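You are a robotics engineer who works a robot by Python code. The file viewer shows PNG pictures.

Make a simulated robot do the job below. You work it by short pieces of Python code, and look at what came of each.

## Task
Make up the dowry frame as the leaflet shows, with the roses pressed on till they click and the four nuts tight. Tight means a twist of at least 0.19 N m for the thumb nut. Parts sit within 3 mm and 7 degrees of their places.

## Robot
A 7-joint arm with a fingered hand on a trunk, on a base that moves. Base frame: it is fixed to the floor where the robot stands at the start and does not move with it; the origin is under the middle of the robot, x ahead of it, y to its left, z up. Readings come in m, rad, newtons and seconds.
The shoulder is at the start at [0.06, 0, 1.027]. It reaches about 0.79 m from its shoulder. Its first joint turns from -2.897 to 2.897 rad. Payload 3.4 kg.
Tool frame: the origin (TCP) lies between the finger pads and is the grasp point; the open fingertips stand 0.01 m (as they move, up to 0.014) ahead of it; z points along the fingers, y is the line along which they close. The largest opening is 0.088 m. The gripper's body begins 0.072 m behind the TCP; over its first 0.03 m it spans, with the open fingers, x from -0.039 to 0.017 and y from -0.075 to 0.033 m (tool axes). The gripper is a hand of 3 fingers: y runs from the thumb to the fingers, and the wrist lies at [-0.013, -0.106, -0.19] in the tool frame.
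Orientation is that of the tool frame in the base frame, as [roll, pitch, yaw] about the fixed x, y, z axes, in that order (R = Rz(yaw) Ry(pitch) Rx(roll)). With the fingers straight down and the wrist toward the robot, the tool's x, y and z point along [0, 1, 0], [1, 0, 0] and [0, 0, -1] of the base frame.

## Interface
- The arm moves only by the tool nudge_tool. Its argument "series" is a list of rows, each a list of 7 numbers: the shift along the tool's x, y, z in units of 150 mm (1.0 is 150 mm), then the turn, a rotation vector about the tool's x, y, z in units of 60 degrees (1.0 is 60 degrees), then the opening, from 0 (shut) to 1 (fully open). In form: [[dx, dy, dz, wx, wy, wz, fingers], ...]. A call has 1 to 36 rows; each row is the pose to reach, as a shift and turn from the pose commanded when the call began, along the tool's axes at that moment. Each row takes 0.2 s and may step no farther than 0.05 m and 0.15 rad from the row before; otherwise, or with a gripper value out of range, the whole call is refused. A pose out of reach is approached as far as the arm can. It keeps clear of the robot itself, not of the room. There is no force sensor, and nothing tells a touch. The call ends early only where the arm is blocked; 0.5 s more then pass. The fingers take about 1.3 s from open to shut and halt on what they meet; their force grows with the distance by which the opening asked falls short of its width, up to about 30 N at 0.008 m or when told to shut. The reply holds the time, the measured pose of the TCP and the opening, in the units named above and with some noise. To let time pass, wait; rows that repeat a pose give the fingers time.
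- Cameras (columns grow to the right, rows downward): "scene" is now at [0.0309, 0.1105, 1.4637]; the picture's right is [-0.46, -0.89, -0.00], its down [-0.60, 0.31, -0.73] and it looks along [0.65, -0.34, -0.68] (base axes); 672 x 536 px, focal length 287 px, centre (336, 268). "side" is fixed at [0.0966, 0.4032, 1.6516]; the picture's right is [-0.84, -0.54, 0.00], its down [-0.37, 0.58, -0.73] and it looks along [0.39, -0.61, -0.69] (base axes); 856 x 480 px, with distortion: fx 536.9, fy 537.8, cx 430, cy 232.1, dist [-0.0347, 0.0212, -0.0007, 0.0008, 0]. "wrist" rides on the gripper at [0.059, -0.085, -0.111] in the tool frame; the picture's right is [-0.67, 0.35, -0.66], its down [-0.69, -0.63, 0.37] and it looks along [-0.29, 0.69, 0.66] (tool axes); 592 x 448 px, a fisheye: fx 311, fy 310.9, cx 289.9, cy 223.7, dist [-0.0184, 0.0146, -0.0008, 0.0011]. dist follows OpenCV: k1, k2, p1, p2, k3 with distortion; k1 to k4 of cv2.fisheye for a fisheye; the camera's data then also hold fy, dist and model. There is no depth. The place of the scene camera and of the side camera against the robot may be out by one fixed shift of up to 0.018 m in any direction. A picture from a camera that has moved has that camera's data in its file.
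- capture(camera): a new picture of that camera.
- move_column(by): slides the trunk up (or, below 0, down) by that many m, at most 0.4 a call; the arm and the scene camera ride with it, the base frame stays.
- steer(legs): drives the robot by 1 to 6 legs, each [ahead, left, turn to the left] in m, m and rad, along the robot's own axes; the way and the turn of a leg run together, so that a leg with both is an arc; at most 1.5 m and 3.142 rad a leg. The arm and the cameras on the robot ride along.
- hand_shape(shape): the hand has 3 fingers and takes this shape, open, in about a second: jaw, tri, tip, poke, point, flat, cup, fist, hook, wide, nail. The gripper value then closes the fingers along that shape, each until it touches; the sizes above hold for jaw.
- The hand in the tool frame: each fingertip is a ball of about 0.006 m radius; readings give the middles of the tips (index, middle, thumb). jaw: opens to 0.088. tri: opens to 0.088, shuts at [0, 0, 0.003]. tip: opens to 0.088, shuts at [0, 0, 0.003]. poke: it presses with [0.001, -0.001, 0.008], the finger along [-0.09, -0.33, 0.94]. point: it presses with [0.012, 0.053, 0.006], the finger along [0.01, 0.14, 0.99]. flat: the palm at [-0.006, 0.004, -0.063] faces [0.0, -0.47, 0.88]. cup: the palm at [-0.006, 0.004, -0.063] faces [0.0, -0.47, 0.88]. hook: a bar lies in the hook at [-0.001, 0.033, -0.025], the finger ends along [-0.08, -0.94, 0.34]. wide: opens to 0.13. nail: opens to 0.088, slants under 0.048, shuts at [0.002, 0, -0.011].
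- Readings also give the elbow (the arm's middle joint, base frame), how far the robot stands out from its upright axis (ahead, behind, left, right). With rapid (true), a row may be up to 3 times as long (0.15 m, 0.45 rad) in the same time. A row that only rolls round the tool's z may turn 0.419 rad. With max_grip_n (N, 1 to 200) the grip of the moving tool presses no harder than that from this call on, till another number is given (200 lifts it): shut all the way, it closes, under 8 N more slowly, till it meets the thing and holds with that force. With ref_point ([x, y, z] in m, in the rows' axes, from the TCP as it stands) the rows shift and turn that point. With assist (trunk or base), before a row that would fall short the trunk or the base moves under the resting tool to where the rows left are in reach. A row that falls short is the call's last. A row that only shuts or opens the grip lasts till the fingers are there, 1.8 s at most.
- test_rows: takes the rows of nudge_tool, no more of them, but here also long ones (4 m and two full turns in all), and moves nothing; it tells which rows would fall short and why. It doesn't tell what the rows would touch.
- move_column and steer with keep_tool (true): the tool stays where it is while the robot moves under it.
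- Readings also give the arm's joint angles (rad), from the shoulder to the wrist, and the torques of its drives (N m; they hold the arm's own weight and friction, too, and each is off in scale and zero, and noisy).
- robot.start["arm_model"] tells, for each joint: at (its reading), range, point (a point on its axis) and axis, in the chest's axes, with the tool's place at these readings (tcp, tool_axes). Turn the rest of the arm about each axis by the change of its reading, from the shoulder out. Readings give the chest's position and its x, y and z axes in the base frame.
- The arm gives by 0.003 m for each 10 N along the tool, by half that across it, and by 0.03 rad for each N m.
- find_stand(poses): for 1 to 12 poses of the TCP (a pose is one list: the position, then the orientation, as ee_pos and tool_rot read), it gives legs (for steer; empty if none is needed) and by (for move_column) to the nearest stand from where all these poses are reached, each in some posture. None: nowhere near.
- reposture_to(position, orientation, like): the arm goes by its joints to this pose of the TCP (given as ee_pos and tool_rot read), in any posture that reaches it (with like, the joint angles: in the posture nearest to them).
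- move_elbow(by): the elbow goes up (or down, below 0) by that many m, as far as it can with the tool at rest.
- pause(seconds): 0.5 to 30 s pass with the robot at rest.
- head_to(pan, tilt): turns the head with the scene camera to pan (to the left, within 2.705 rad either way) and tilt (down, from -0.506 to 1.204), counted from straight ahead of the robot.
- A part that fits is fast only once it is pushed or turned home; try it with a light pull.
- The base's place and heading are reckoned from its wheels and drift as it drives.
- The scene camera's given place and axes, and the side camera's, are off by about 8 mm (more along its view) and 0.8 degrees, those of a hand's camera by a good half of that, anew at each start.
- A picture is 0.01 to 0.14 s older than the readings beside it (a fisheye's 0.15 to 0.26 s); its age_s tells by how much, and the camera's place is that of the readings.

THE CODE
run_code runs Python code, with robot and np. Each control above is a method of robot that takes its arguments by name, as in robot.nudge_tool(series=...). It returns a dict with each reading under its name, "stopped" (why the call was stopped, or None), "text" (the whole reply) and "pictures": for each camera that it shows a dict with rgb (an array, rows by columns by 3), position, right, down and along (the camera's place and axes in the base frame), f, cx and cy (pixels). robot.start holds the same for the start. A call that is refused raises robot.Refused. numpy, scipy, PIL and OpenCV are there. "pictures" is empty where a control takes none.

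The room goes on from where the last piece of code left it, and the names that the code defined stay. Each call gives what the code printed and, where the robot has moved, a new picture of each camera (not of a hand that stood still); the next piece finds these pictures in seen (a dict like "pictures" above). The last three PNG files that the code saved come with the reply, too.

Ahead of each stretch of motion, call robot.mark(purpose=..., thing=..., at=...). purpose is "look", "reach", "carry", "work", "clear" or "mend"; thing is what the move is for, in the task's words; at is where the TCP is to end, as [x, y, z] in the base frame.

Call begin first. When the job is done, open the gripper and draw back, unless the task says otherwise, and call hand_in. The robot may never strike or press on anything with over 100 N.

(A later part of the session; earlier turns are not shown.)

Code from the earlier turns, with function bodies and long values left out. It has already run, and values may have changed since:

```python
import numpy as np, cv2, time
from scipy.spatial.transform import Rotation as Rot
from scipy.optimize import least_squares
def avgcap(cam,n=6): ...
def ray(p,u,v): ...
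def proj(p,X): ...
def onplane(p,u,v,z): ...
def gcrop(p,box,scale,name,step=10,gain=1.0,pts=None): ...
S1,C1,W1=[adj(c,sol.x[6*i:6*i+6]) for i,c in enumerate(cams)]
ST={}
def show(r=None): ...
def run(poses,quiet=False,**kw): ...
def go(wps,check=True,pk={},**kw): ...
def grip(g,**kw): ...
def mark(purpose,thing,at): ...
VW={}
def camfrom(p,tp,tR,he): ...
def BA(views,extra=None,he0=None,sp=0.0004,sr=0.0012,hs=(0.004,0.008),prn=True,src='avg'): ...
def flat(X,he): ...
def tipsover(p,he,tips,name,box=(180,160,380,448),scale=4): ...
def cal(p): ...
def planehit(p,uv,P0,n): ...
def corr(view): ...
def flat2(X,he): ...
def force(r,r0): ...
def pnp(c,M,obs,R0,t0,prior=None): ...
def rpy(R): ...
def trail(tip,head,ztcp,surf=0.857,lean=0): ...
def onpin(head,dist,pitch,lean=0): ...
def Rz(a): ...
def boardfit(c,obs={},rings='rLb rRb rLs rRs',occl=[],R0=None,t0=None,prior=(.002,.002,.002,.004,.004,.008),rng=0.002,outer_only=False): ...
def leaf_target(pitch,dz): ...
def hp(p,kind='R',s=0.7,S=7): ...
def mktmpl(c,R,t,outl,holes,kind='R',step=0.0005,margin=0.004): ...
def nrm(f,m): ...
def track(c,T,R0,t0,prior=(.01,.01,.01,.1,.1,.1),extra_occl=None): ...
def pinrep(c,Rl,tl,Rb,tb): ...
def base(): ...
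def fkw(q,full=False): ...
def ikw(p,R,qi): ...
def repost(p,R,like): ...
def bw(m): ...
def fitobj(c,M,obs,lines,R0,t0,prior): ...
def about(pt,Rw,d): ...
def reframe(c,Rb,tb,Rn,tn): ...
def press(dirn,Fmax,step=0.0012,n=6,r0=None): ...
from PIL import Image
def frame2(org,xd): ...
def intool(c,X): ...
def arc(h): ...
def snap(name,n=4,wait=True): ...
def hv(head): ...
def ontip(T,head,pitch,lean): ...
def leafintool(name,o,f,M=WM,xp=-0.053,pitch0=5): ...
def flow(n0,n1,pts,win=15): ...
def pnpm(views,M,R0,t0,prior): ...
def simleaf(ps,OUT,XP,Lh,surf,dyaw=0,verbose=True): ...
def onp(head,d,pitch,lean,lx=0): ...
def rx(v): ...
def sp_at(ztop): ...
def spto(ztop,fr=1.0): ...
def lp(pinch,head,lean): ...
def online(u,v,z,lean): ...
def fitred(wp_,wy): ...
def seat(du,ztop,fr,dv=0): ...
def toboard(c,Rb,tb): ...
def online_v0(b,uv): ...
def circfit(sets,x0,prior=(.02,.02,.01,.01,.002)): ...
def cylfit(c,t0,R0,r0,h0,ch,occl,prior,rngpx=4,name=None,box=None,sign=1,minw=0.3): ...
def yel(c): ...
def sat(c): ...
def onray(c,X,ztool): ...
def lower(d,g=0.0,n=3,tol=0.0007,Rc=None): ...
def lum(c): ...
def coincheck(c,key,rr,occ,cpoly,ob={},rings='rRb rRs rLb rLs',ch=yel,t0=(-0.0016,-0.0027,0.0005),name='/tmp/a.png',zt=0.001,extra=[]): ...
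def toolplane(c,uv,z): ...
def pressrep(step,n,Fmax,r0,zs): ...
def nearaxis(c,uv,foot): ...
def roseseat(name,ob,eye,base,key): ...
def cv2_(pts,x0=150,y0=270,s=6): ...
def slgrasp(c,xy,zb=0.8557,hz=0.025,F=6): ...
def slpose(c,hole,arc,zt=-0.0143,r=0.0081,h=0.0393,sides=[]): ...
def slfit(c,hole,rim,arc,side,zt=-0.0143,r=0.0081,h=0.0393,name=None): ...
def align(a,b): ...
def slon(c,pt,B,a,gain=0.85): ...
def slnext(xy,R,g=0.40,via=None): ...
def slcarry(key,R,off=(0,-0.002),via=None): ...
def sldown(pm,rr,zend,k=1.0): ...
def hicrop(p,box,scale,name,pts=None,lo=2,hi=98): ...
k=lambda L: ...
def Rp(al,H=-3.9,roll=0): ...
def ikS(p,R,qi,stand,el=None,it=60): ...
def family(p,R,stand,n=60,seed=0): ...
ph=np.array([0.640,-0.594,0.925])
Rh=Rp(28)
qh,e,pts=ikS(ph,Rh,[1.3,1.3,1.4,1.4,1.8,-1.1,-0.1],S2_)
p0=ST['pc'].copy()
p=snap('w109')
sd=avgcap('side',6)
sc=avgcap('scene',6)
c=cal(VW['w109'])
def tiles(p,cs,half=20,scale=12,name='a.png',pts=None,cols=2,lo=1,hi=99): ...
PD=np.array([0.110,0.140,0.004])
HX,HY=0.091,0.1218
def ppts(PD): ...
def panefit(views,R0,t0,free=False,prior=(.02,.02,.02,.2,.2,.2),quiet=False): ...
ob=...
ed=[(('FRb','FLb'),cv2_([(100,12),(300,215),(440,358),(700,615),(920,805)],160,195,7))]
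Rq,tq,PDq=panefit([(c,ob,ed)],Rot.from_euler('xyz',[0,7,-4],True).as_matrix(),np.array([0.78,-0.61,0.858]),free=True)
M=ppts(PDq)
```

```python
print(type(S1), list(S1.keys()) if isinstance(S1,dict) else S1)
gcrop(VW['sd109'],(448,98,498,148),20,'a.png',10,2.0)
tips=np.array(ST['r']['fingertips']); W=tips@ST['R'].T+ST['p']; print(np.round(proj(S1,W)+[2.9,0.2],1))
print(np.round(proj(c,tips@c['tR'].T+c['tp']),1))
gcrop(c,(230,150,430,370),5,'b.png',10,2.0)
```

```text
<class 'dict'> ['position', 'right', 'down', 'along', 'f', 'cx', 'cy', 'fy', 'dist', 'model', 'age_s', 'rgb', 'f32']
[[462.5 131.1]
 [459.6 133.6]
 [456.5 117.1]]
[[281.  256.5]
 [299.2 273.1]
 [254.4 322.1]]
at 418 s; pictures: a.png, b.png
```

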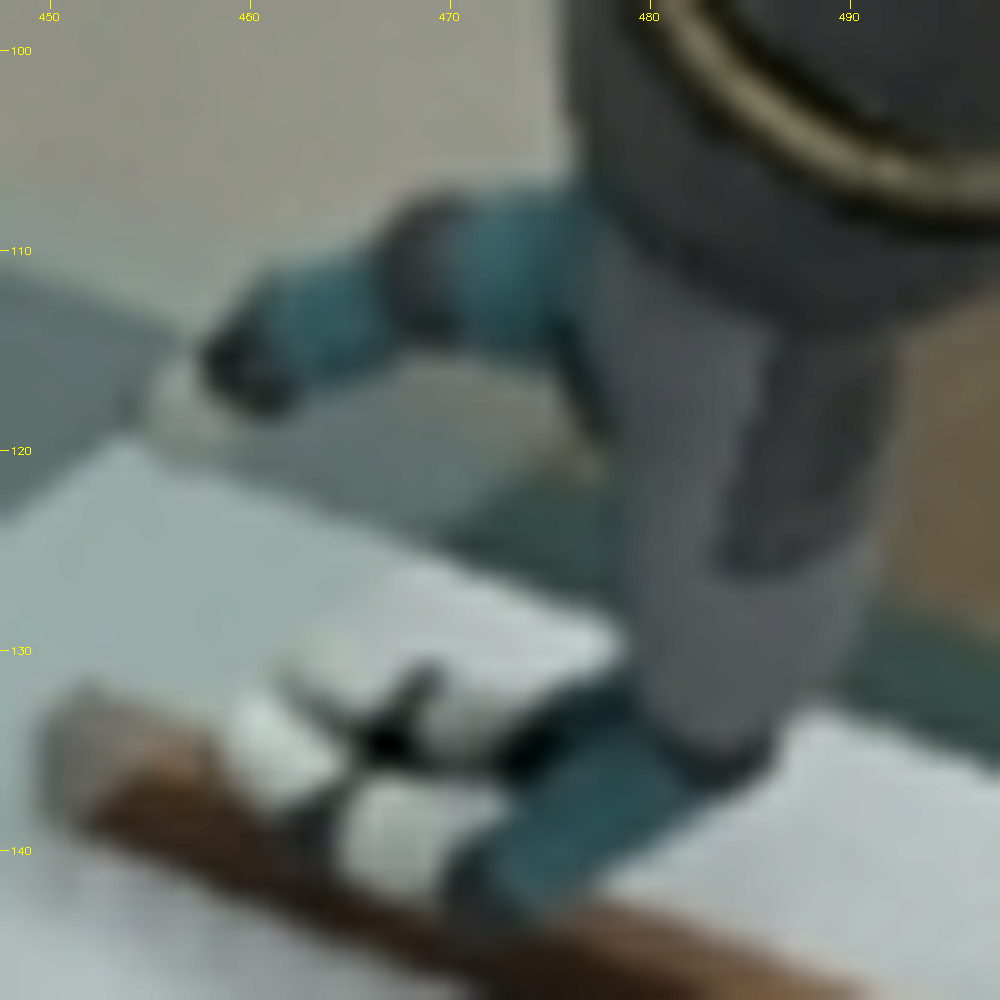

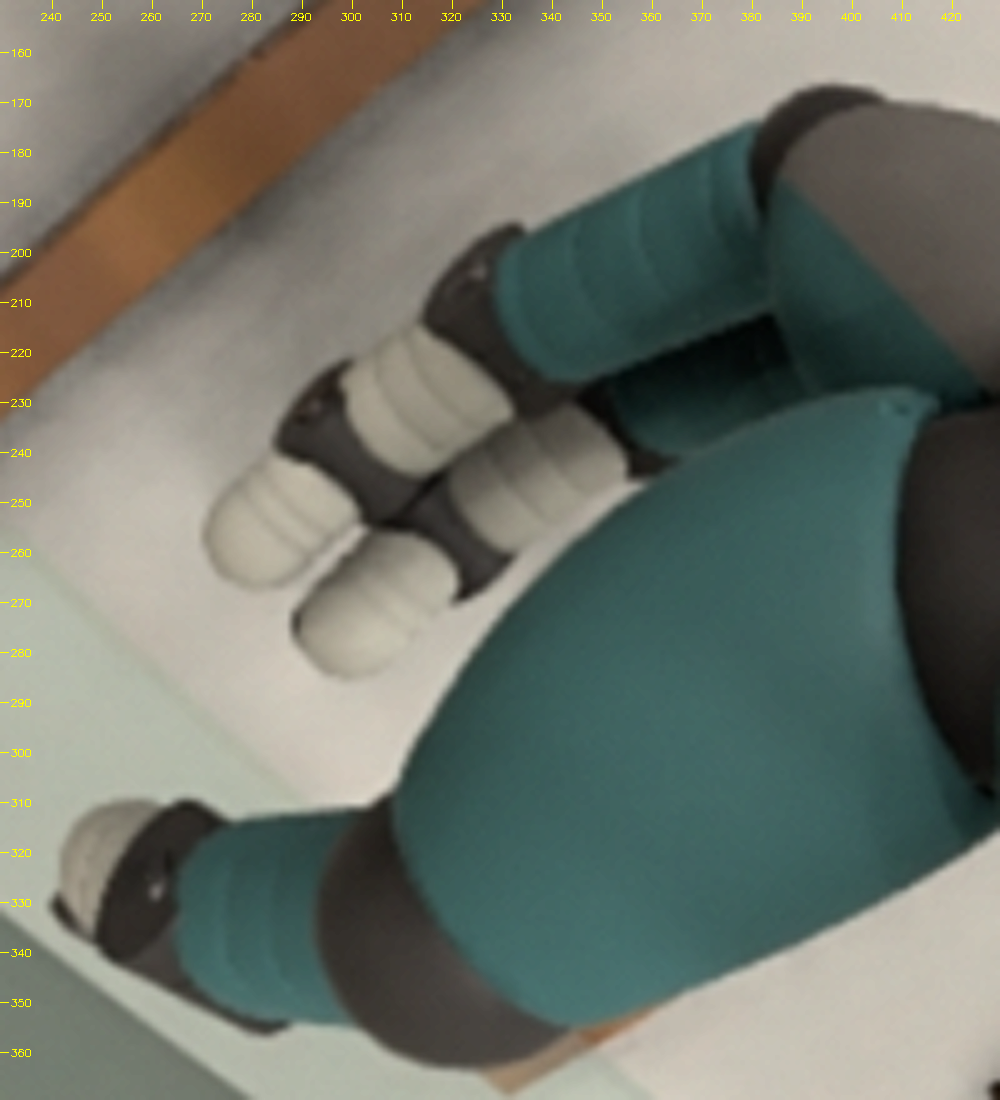

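```python
def tri2(uw,us):
    us=np.array([448+us[0]/20-.5,98+us[1]/20-.5])-[2.9+0.7,0.2+0.9]; d1=ray(c,*uw); d2=ray(S1,*us); d1=d1/np.linalg.norm(d1); d2=d2/np.linalg.norm(d2)
    t=np.linalg.lstsq(np.c_[d1,-d2],S1['position']-c['position'],rcond=None)[0]; X=c['position']+d1*t[0]; return intool(c,X),np.linalg.norm(X-S1['position']-d2*t[1])
FJ={}
for k,uw,us in [('mtip',(299.2,273.5),(265,735)),('mDIP',(317.5,258.5),(325,820)),('mPIP',(353.5,237.5),(490,890)),('iDIP',(299.5,237.5),(400,720)),('iPIP',(327.5,213.5),(540,755)),('ttip',(254,322),(185,415)),('tIP',(267.5,329.5),(255,355)),('tMCP',(319.5,335.5),(430,270))]:
    X,e=tri2(uw,us); FJ[k]=X; print(k,np.round(X*1e3,1),round(e*1e3,1))
for al in (20,28,35,42,50):
    a=np.radians(al); dep=lambda X:X[1]*np.cos(a)+X[2]*np.sin(a); fw=lambda X:X[2]*np.cos(a)-X[1]*np.sin(a)
    print(al,{k:(round(fw(FJ[k])*1e3),round(dep(FJ[k])*1e3)) for k in FJ})
```

```text
mtip [-8.7 18.   2.9] 0.5
mDIP [-11.3  28.9  -3.6] 0.3
mPIP [-13.6  38.  -23.8] 3.1
iDIP [ 6.1 25.8 -7.8] 3.1
iPIP [  7.5  32.6 -25.5] 2.2
ttip [  0.7 -19.9   4.2] 1.5
tIP [  0.8 -26.1  -9.8] 1.3
tMCP [  0.6 -33.  -41.1] 1.0
20 {'mtip': (-3, 18), 'mDIP': (-13, 26), 'mPIP': (-35, 28), 'iDIP': (-16, 22), 'iPIP': (-35, 22), 'ttip': (11, -17), 'tIP': (0, -28), 'tMCP': (-27, -45)}
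28 {'mtip': (-6, 17), 'mDIP': (-17, 24), 'mPIP': (-39, 22), 'iDIP': (-19, 19), 'iPIP': (-38, 17), 'ttip': (13, -16), 'tIP': (4, -28), 'tMCP': (-21, -48)}
35 {'mtip': (-8, 16), 'mDIP': (-20, 22), 'mPIP': (-41, 17), 'iDIP': (-21, 17), 'iPIP': (-40, 12), 'ttip': (15, -14), 'tIP': (7, -27), 'tMCP': (-15, -51)}
42 {'mtip': (-10, 15), 'mDIP': (-22, 19), 'mPIP': (-43, 12), 'iDIP': (-23, 14), 'iPIP': (-41, 7), 'ttip': (16, -12), 'tIP': (10, -26), 'tMCP': (-8, -52)}
50 {'mtip': (-12, 14), 'mDIP': (-24, 16), 'mPIP': (-44, 6), 'iDIP': (-25, 11), 'iPIP': (-41, 1), 'ttip': (18, -10), 'tIP': (14, -24), 'tMCP': (-1, -53)}
at 418 s; pictures: none, as the robot has not moved
```

```python
HP=-4.5; R35=Rp(35,HP); fwd=hv(HP); lft=hv(HP+90)
E0=Rq@np.array([-PDq[0],0,0])+tq; print(E0)
dp=ST['pc']-c['tp']; print(np.round(dp*1e3,1))
pre=E0+lft*0.0025-fwd*0.003; pre[2]=0.8835
mark('reach','clear pane',pre+fwd*0.024)
rr=ST['r']
go([(pre+dp-fwd*0.004+[0,0,0.012],R35,0.28),(pre+dp,R35,0.28,0.006)],pk=dict(v=0.02,blend=0.008))
print(np.round(force(ST['r'],rr),1))
p=snap('w110'); gcrop(p,(130,130,430,400),4,'a.png',10,1.6)
sd=avgcap('side',6); VW['sd110']=sd; gcrop(sd,(410,100,510,180),10,'b.png',10,1.8)
```

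```text
[ 0.66841516 -0.60137472  0.87672179]
[ 0.3 -0.  -0.1]
t 419.3 stop None p [0.6669, -0.6003, 0.8839] err mm [ 1.  -1.6  0.5] deg [-0.11  0.09  0.08] gap 0.0239 tips [[0.0055, 0.0185, 0.0043], [-0.0089, 0.0179, 0.0032], [0.0001, -0.0193, 0.0034]]
   q [1.196, 1.319, 1.398, 1.094, 1.913, -1.227, -0.134] tau [-0.55, -11.99, 5.67, -1.63, -0.04, 0.19, -0.04] base [0.109, -0.2492, -0.075] chest z 1.0207
[ 0.8 -0.2 -0.2]
at 420 s; pictures: scene, wrist, side, a.png, b.png
```

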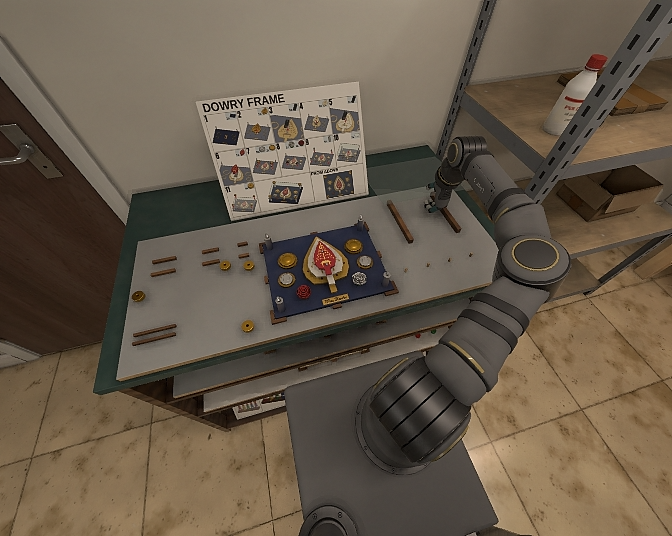

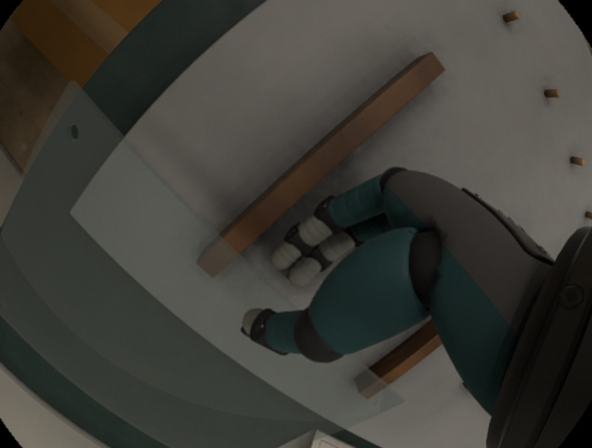

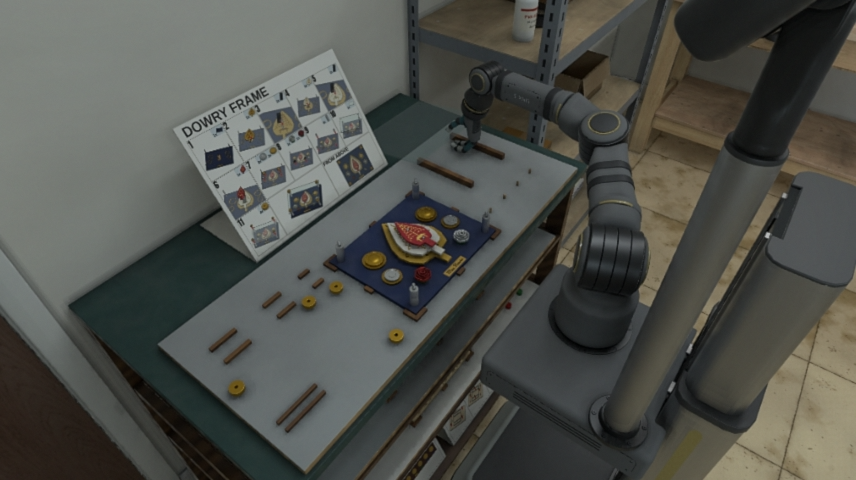

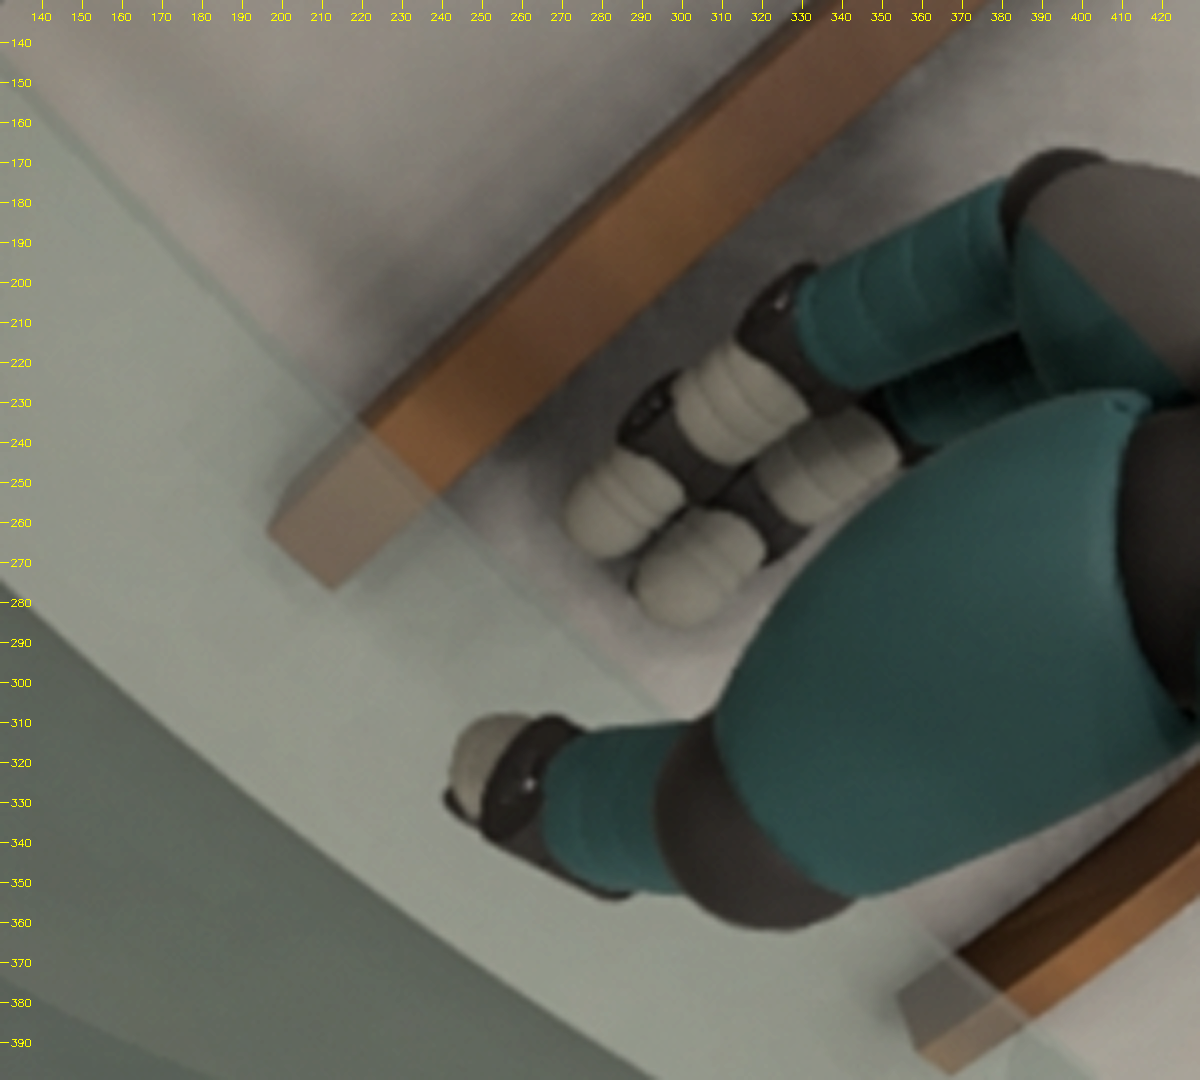

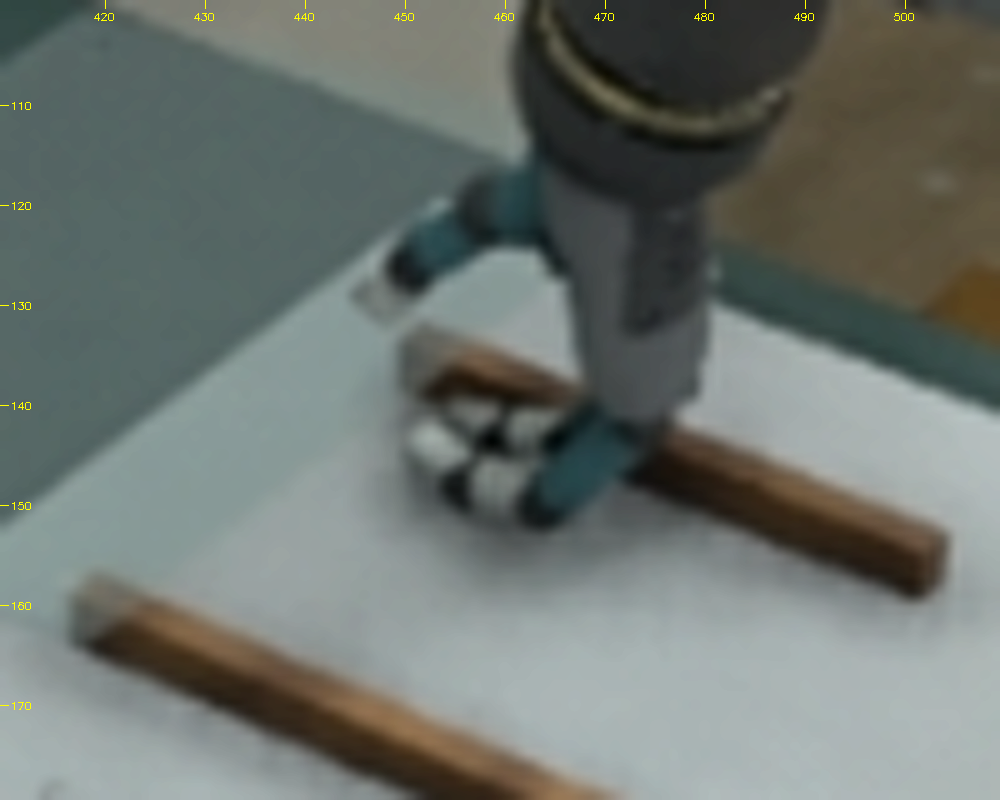

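```python
c9=c; c=cal(VW['w110'])
print([np.round(onplane(c,*u,0.871),4) for u in [(212.5,277.3),(196.2,262.3),(444.5,68.3)]])
print('edge',[np.round(intool(c,onplane(c,*u,0.875))*1e3,1) for u in cv2_([(440,498),(560,605),(665,700)],130,130,4)],[np.round(onplane(c,*u,0.875),4) for u in cv2_([(440,498),(560,605),(665,700)],130,130,4)])
rr=ST['r']; p0=ST['pc'].copy()
run([(p0+[0,0.001,-0.0023],R35,0.28),(p0+[0,0.001,-0.0025]+fwd*0.005,R35,0.28),(p0+[0,0.001,-0.0025]+fwd*0.011,R35,0.28)]); print(np.round(force(ST['r'],rr),1))
if abs(force(ST['r'],rr)[0])<3:
    run([(p0+[0,0.001,-0.0025]+fwd*0.017,R35,0.28),(p0+[0,0.001,-0.0025]+fwd*0.023,R35,0.28)]); print(np.round(force(ST['r'],rr),1))
p=snap('w111'); gcrop(p,(130,130,430,400),4,'a.png',10,1.6)
```

```text
[array([ 0.6889, -0.6227,  0.871 ]), array([ 0.688, -0.634,  0.871]), array([ 0.5291, -0.6121,  0.871 ])]
edge [array([22.3,  5.1,  8.3]), array([2. , 5.3, 7.8]), array([-17.7,   5.3,   7.8])] [array([ 0.6681, -0.6217,  0.875 ]), array([ 0.6692, -0.6014,  0.875 ]), array([ 0.6707, -0.5818,  0.875 ])]
t 420.9 stop None p [0.6756, -0.5985, 0.8828] err mm [-1.2  0.   1.9] deg [-0.05  0.08  0.13] gap 0.0238 tips [[0.0055, 0.0185, 0.0043], [-0.0095, 0.0164, 0.0029], [0.0001, -0.0193, 0.0034]]
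   q [1.141, 1.333, 1.389, 1.025, 1.913, -1.236, -0.15] tau [-0.75, -11.2, 4.54, -0.98, 0.03, 0.17, 0.0] base [0.109, -0.2492, -0.075] chest z 1.0207
[-1.4  0.   3.4]
t 421.9 stop None p [0.6883, -0.5997, 0.883] err mm [-0.5 -0.2  2.1] deg [-0.04  0.2   0.13] gap 0.0238 tips [[0.0055, 0.0185, 0.0043], [-0.0107, 0.0174, 0.0026], [0.0001, -0.0193, 0.0034]]
   q [1.072, 1.349, 1.384, 0.922, 1.913, -1.255, -0.18] tau [-1.62, -9.74, 3.71, -0.49, 0.17, 0.19, -0.04] base [0.109, -0.2492, -0.075] chest z 1.0207
[-3.1 -0.3  6.4]
at 422 s; pictures: scene, wrist, side, a.png
```

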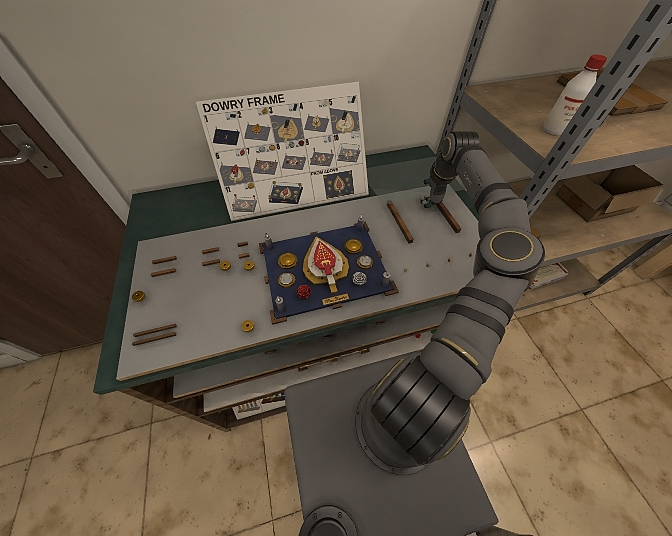

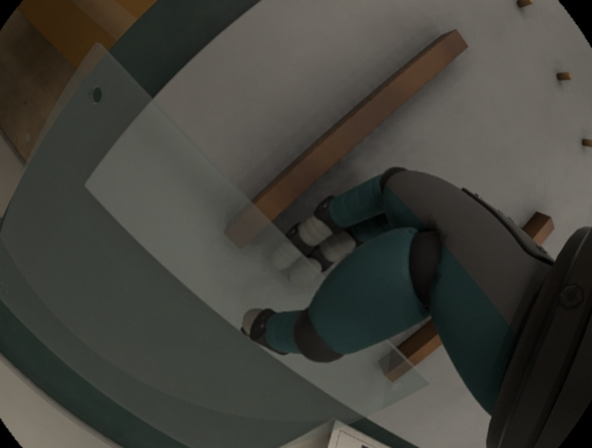

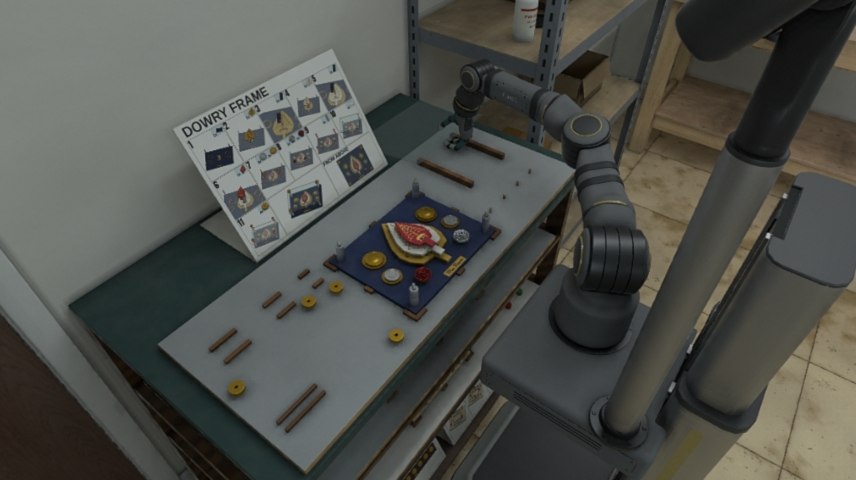

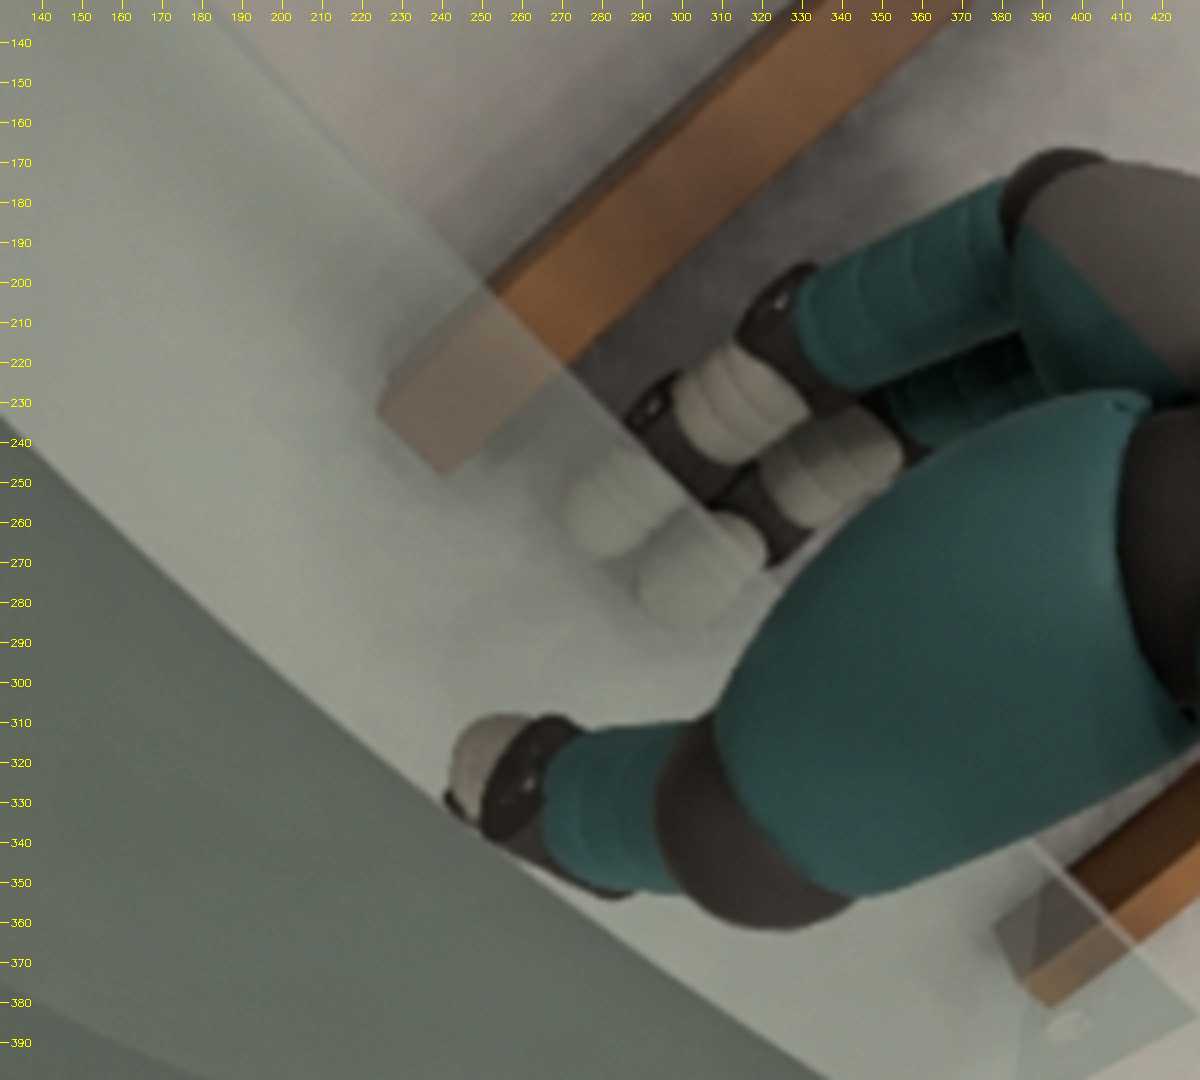

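```python
p0=ST['pc'].copy()
run([(p0+fwd*0.004+[0,0,0.0007],R35,0.25),(p0+fwd*0.005+[0,0,0.001],R35,0.17),(p0+fwd*0.005+[0,0,0.001],R35,0.09)],quiet=True,max_grip_n=15)
grip(0.0,max_grip_n=15); print(np.round(force(ST['r'],rr),1))
p=snap('w112'); show(); gcrop(p,(130,130,430,400),4,'a.png',10,1.6)
```

```text
t 425.6 stop None p [0.6952, -0.599, 0.8822] err mm [1.4 0.9 0.3] deg [-0.06 -0.03  0.08] gap 0.0054 tips [[0.0046, 0.0098, 0.0025], [-0.0105, 0.0095, 0.0032], [0.0005, -0.0027, 0.0001]]
   q [1.047, 1.356, 1.382, 0.887, 1.913, -1.253, -0.19] tau [0.13, -14.22, 5.53, -1.17, -0.03, 0.48, 0.02] base [0.109, -0.2492, -0.075] chest z 1.0207
[-0.6  0.2 -1.1]
t 426.1 stop None p [0.6953, -0.599, 0.8822] err mm [1.5 0.9 0.3] deg [-0.01 -0.09  0.08] gap 0.0053 tips [[0.0059, 0.008, 0.0023], [-0.0105, 0.0095, 0.0032], [0.0013, -0.0037, 0.0011]]
   q [1.047, 1.356, 1.382, 0.887, 1.913, -1.253, -0.19] tau [-0.02, -13.78, 5.46, -1.48, -0.08, 0.36, -0.03] base [0.109, -0.2492, -0.075] chest z 1.0207
at 426 s; pictures: scene, wrist, side, a.png
```

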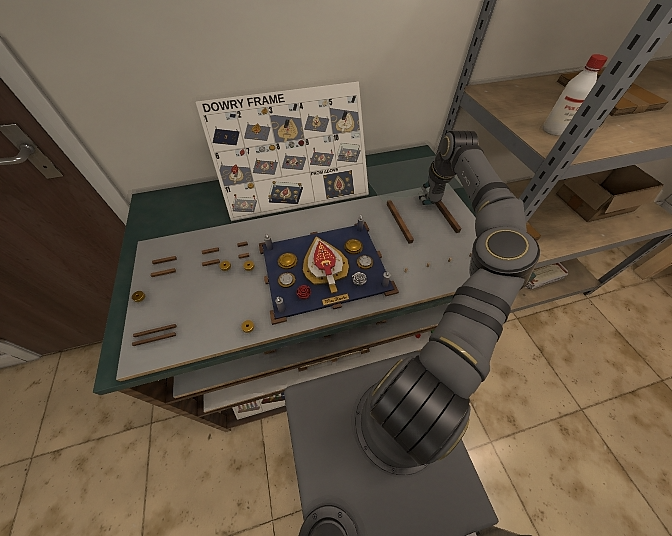

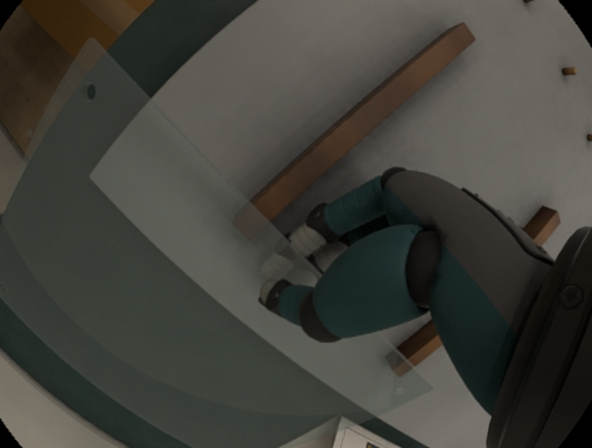

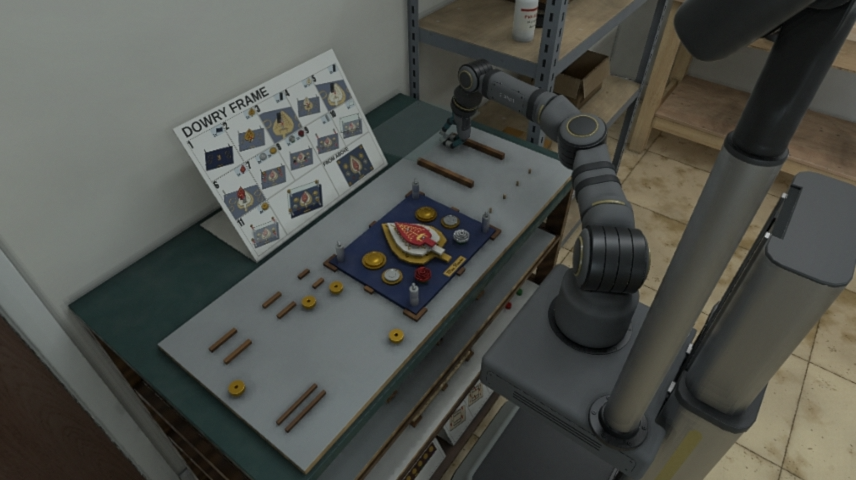

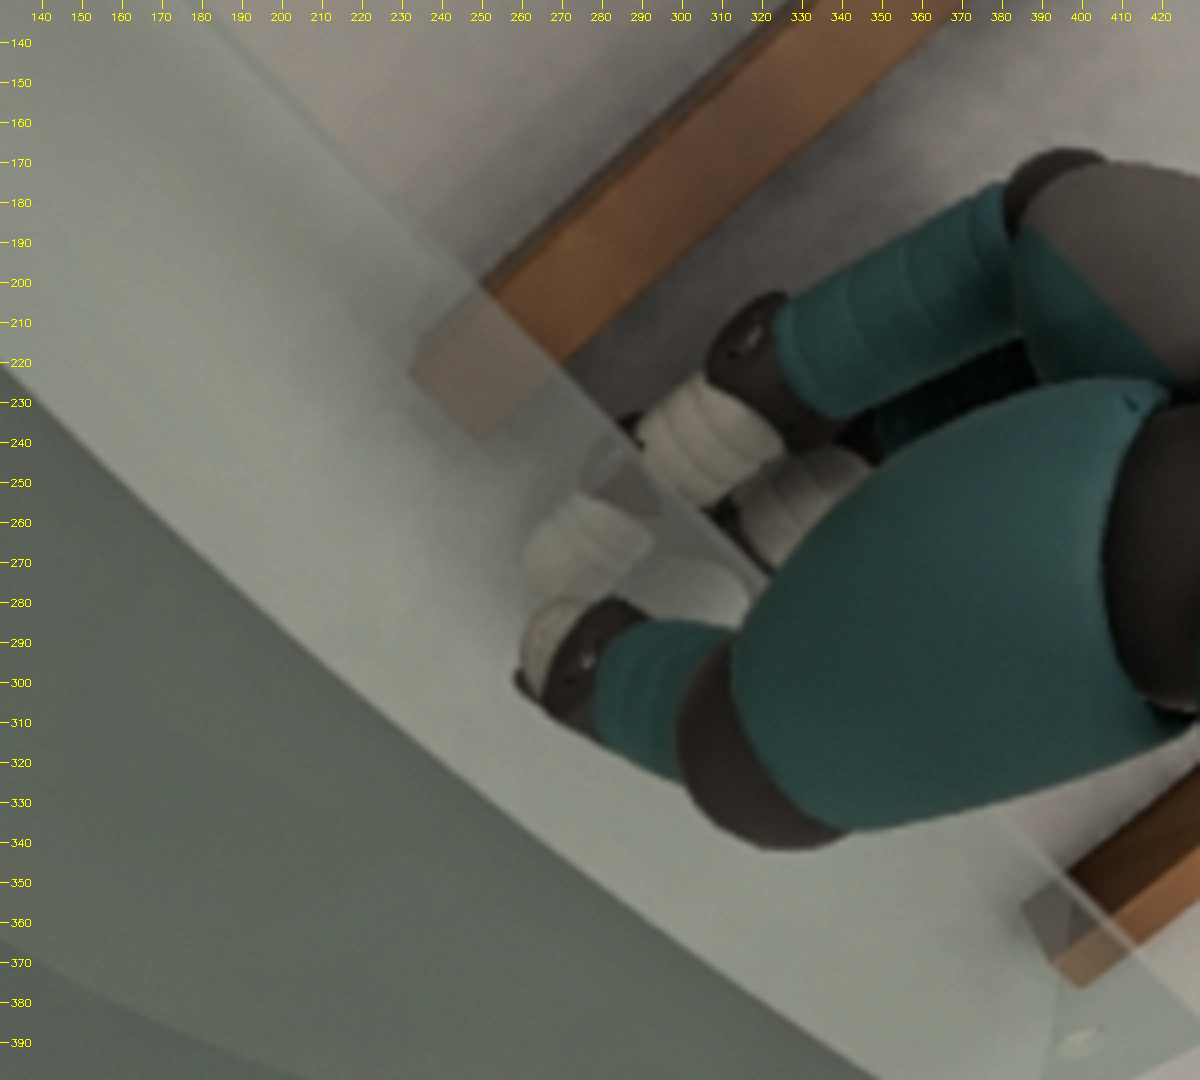

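```python
p0=ST['pc'].copy(); rP0=rr
w1=p0-fwd*0.045; w1[2]=0.925; w2=p0-fwd*0.135+lft*0.002; w2[2]=0.940
mark('carry','clear pane',w2)
go([(p0-fwd*0.004+[0,0,0.015],Rp(31,HP),0.0),(w1,Rp(21,HP),0.0),(w2,Rp(12,HP),0.0)],pk=dict(v=0.018,w=0.06,acc=0.006,blend=0.03),max_grip_n=200)
p=snap('w113'); show(); gcrop(p,(0,0,592,448),2,'a.png',20,1.6)
sd=avgcap('side',4); VW['sd113']=sd; gcrop(sd,(380,70,580,220),6,'b.png',10,1.8)
```

```text
t 429.0 stop None p [0.5595, -0.5872, 0.9417] err mm [0.1 0.1 1.7] deg [ 0.03  0.33 -0.21] gap 0.003 tips [[0.0049, 0.0056, 0.0029], [-0.009, 0.0065, 0.0022], [0.0013, -0.004, 0.001]]
   q [1.932, 1.281, 1.597, 1.901, 1.883, -0.792, -0.045] tau [0.39, -8.2, 8.28, -1.6, 0.02, 1.15, -0.03] base [0.109, -0.2492, -0.075] chest z 1.0207
t 429.5 stop None p [0.5591, -0.5874, 0.9418] err mm [-0.3 -0.1  1.8] deg [ 0.05 -0.08 -0.04] gap 0.003 tips [[0.0049, 0.0056, 0.0029], [-0.0089, 0.0067, 0.0022], [0.0011, -0.0048, 0.0014]]
   q [1.936, 1.285, 1.597, 1.902, 1.881, -0.789, -0.047] tau [0.39, -8.01, 8.49, -1.57, -0.16, 1.17, -0.07] base [0.109, -0.2492, -0.075] chest z 1.0207
at 429 s; pictures: scene, wrist, side, a.png, b.png
```

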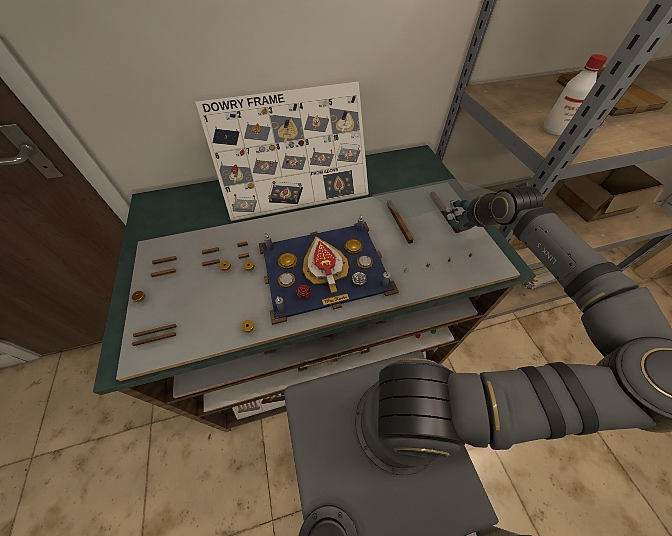

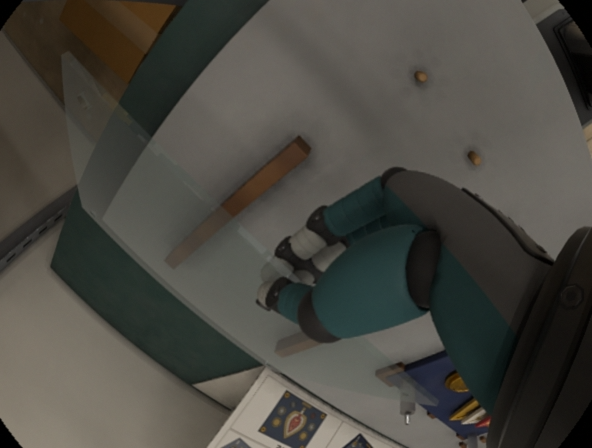

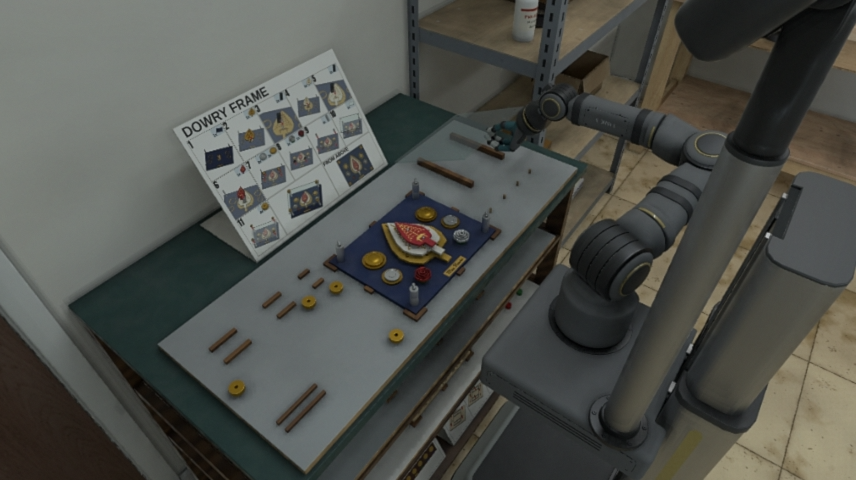

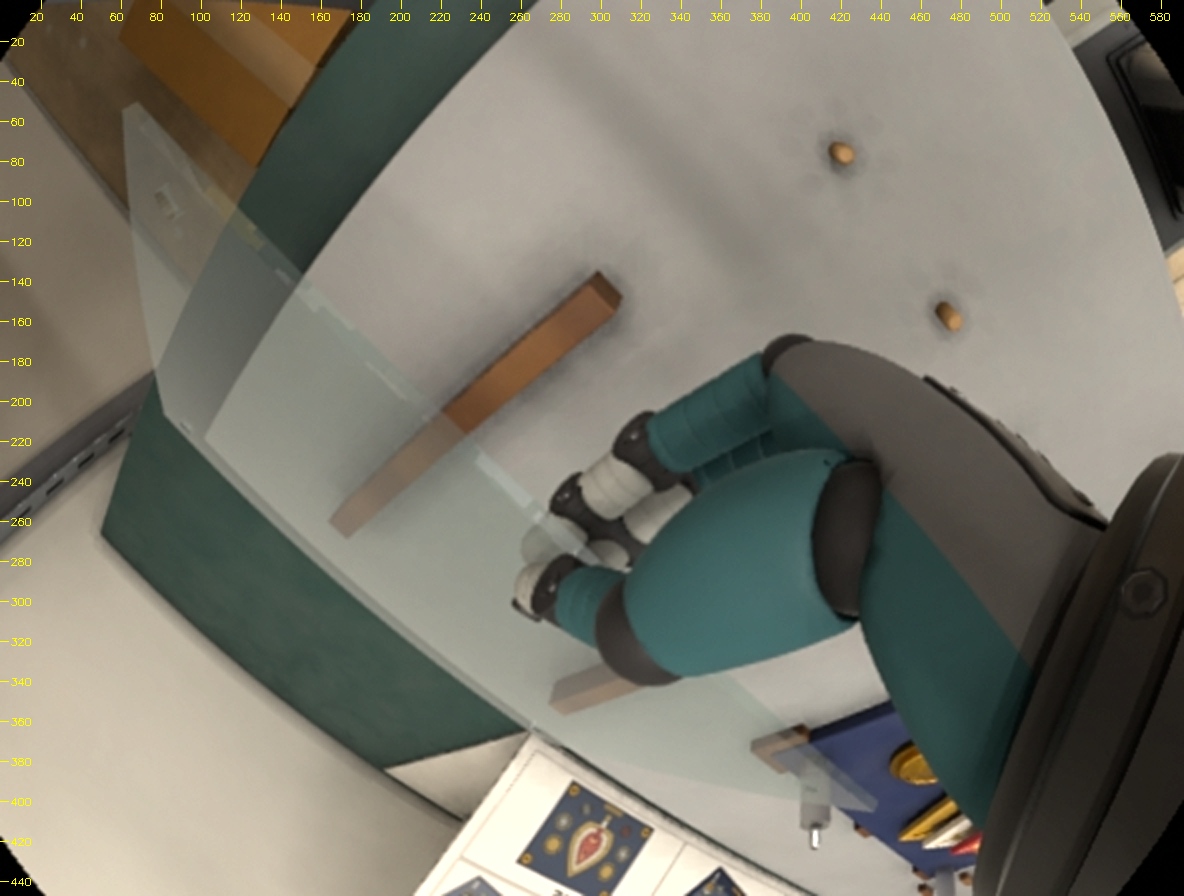

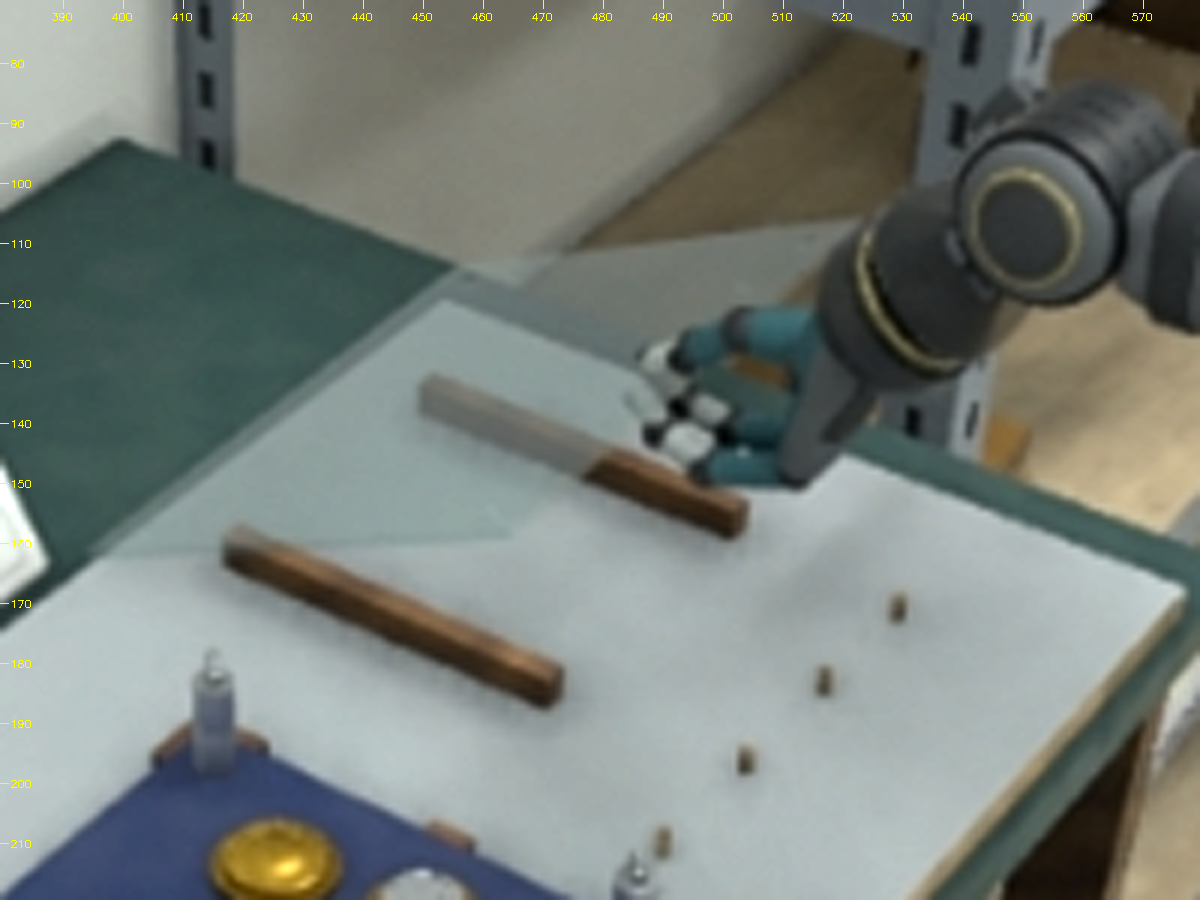

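```python
c=cal(VW['w113']); h2=lambda L:[(x/2-.25,y/2-.25) for x,y in L]
PD=np.array([0.1095,0.1395,0.0037])
ob=dict(zip(['FRt','FRb','BRt','FLt','FRh','BRh'],h2([(123,110),(137,102),(163,413),(874,812),(166,202),(186,427)])))
ed=[(('FRb','FLb'),h2([(300,268),(400,378),(500,468),(590,551),(780,716)])),(('FRt','FLt'),h2([(400,392),(480,468),(530,517)])),(('BRt','BLt'),h2([(300,557),(400,638),(500,715)])),(('FLt','BLt'),h2([(680,777),(760,796)]))]
Rq,tq,_=panefit([(c,ob,ed)],Rot.from_euler('xyz',[0,25,-4],True).as_matrix(),np.array([0.66,-0.6,0.9]))
def rel(c,Rq,tq):
    tips=np.array(ST['r']['fingertips']); W=tips@c['tR'].T+c['tp']; L=(W-tq)@Rq+[PD[0],0,0]
    print('tips in pane frame (from edge, left, above bottom) mm',np.round(L*1e3,1).tolist())
    M=ppts(PD); print({k:np.round(Rq@M[k]+tq,4).tolist() for k in ['FLb','FRb','BLb','BRb']})
rel(c,Rq,tq)
gcrop(c,(230,200,350,330),8,'a.png',10,1.8)
```

```text
pane centre [ 0.6419 -0.5947  0.9016] rpy [ 1.06 23.99 -1.76] dims [109.5 139.5   3.7] res px [ 0.1 -0.4 -0.  -0.2 -0.1  2.   0.1 -0.5  2.2 -0.3 -0.2  0.3 -1.3  2.4
  0.3  0.1 -1.  -1.1 -1.2 -0.2  1.5 -0.1  0.5  0.8 -0.7]
tips in pane frame (from edge, left, above bottom) mm [[21.1, 0.9, -3.0], [21.3, 14.7, -4.2], [17.7, 4.9, 6.9]]
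{'FLb': [0.5473, -0.4522, 0.9485], 'FRb': [0.5366, -0.731, 0.9438], 'BLb': [0.7473, -0.4583, 0.8594], 'BRb': [0.7366, -0.7371, 0.8547]}
at 429 s; pictures: a.png
```

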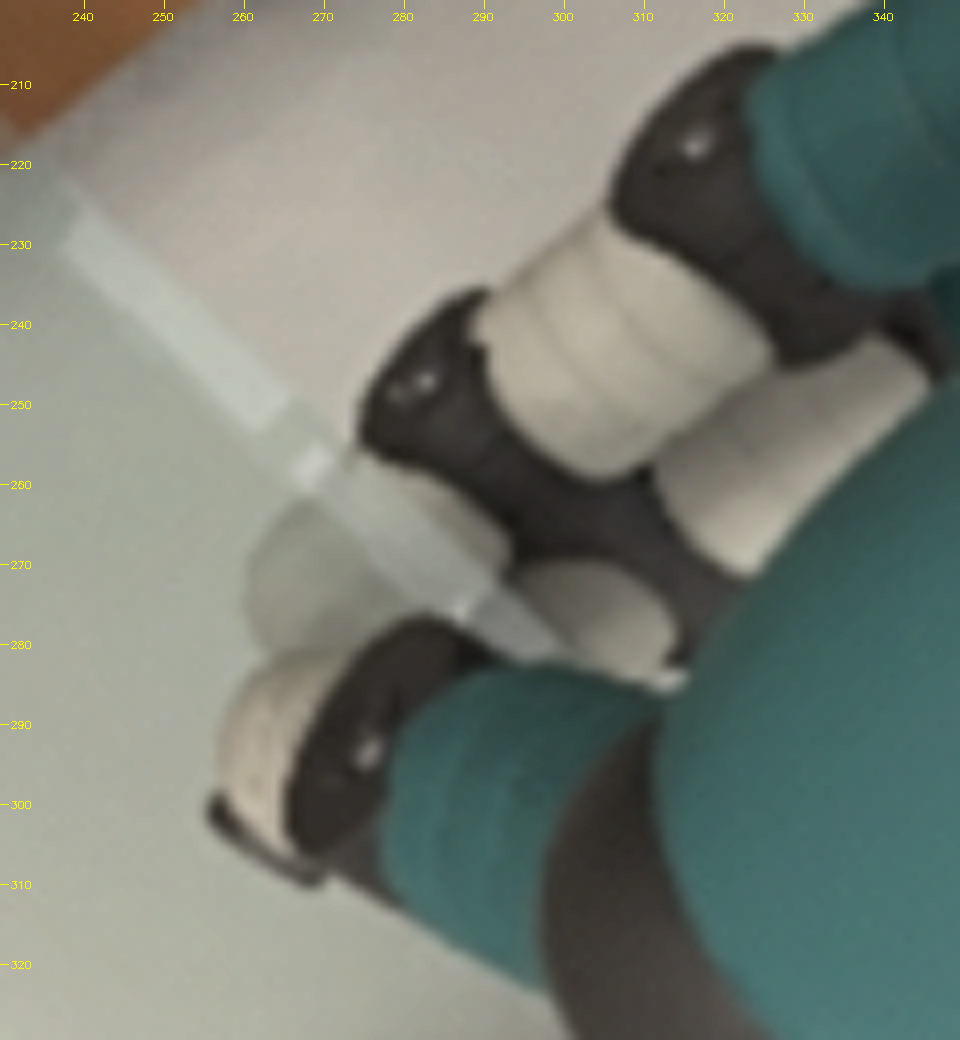

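```python
p0=ST['pc'].copy(); w3=p0-fwd*0.018; w3[2]=0.948
mark('carry','clear pane',w3)
go([(w3,Rp(-10,HP),0.0)],pk=dict(v=0.014,w=0.06,acc=0.005))
p=snap('w114'); show(); gcrop(p,(0,0,592,448),2,'a.png',20,1.6)
sd=avgcap('side',3); VW['sd114']=sd; gcrop(sd,(380,70,580,220),6,'b.png',10,1.8)
```

```text
t 431.6 stop None p [0.5416, -0.5856, 0.9479] err mm [ 0.2  0.3 -0.1] deg [-0.11  0.11  0.02] gap 0.0028 tips [[0.0045, 0.0062, 0.0035], [-0.0101, 0.0068, 0.0019], [0.0011, -0.0048, 0.0014]]
   q [2.152, 1.503, 1.538, 2.091, 1.737, -0.414, -0.141] tau [0.14, -7.11, 8.61, 0.07, -0.07, 1.67, -0.11] base [0.109, -0.2492, -0.075] chest z 1.0207
t 432.1 stop None p [0.5415, -0.5858, 0.9479] err mm [ 0.1  0.1 -0.1] deg [-0.12 -0.01 -0.1 ] gap 0.0028 tips [[0.0045, 0.0062, 0.0035], [-0.0101, 0.0068, 0.0019], [0.0011, -0.0048, 0.0014]]
   q [2.154, 1.504, 1.538, 2.091, 1.737, -0.414, -0.143] tau [-0.17, -7.63, 8.84, -0.33, -0.02, 1.59, -0.06] base [0.109, -0.2492, -0.075] chest z 1.0207
at 432 s; pictures: scene, wrist, side, a.png, b.png
```

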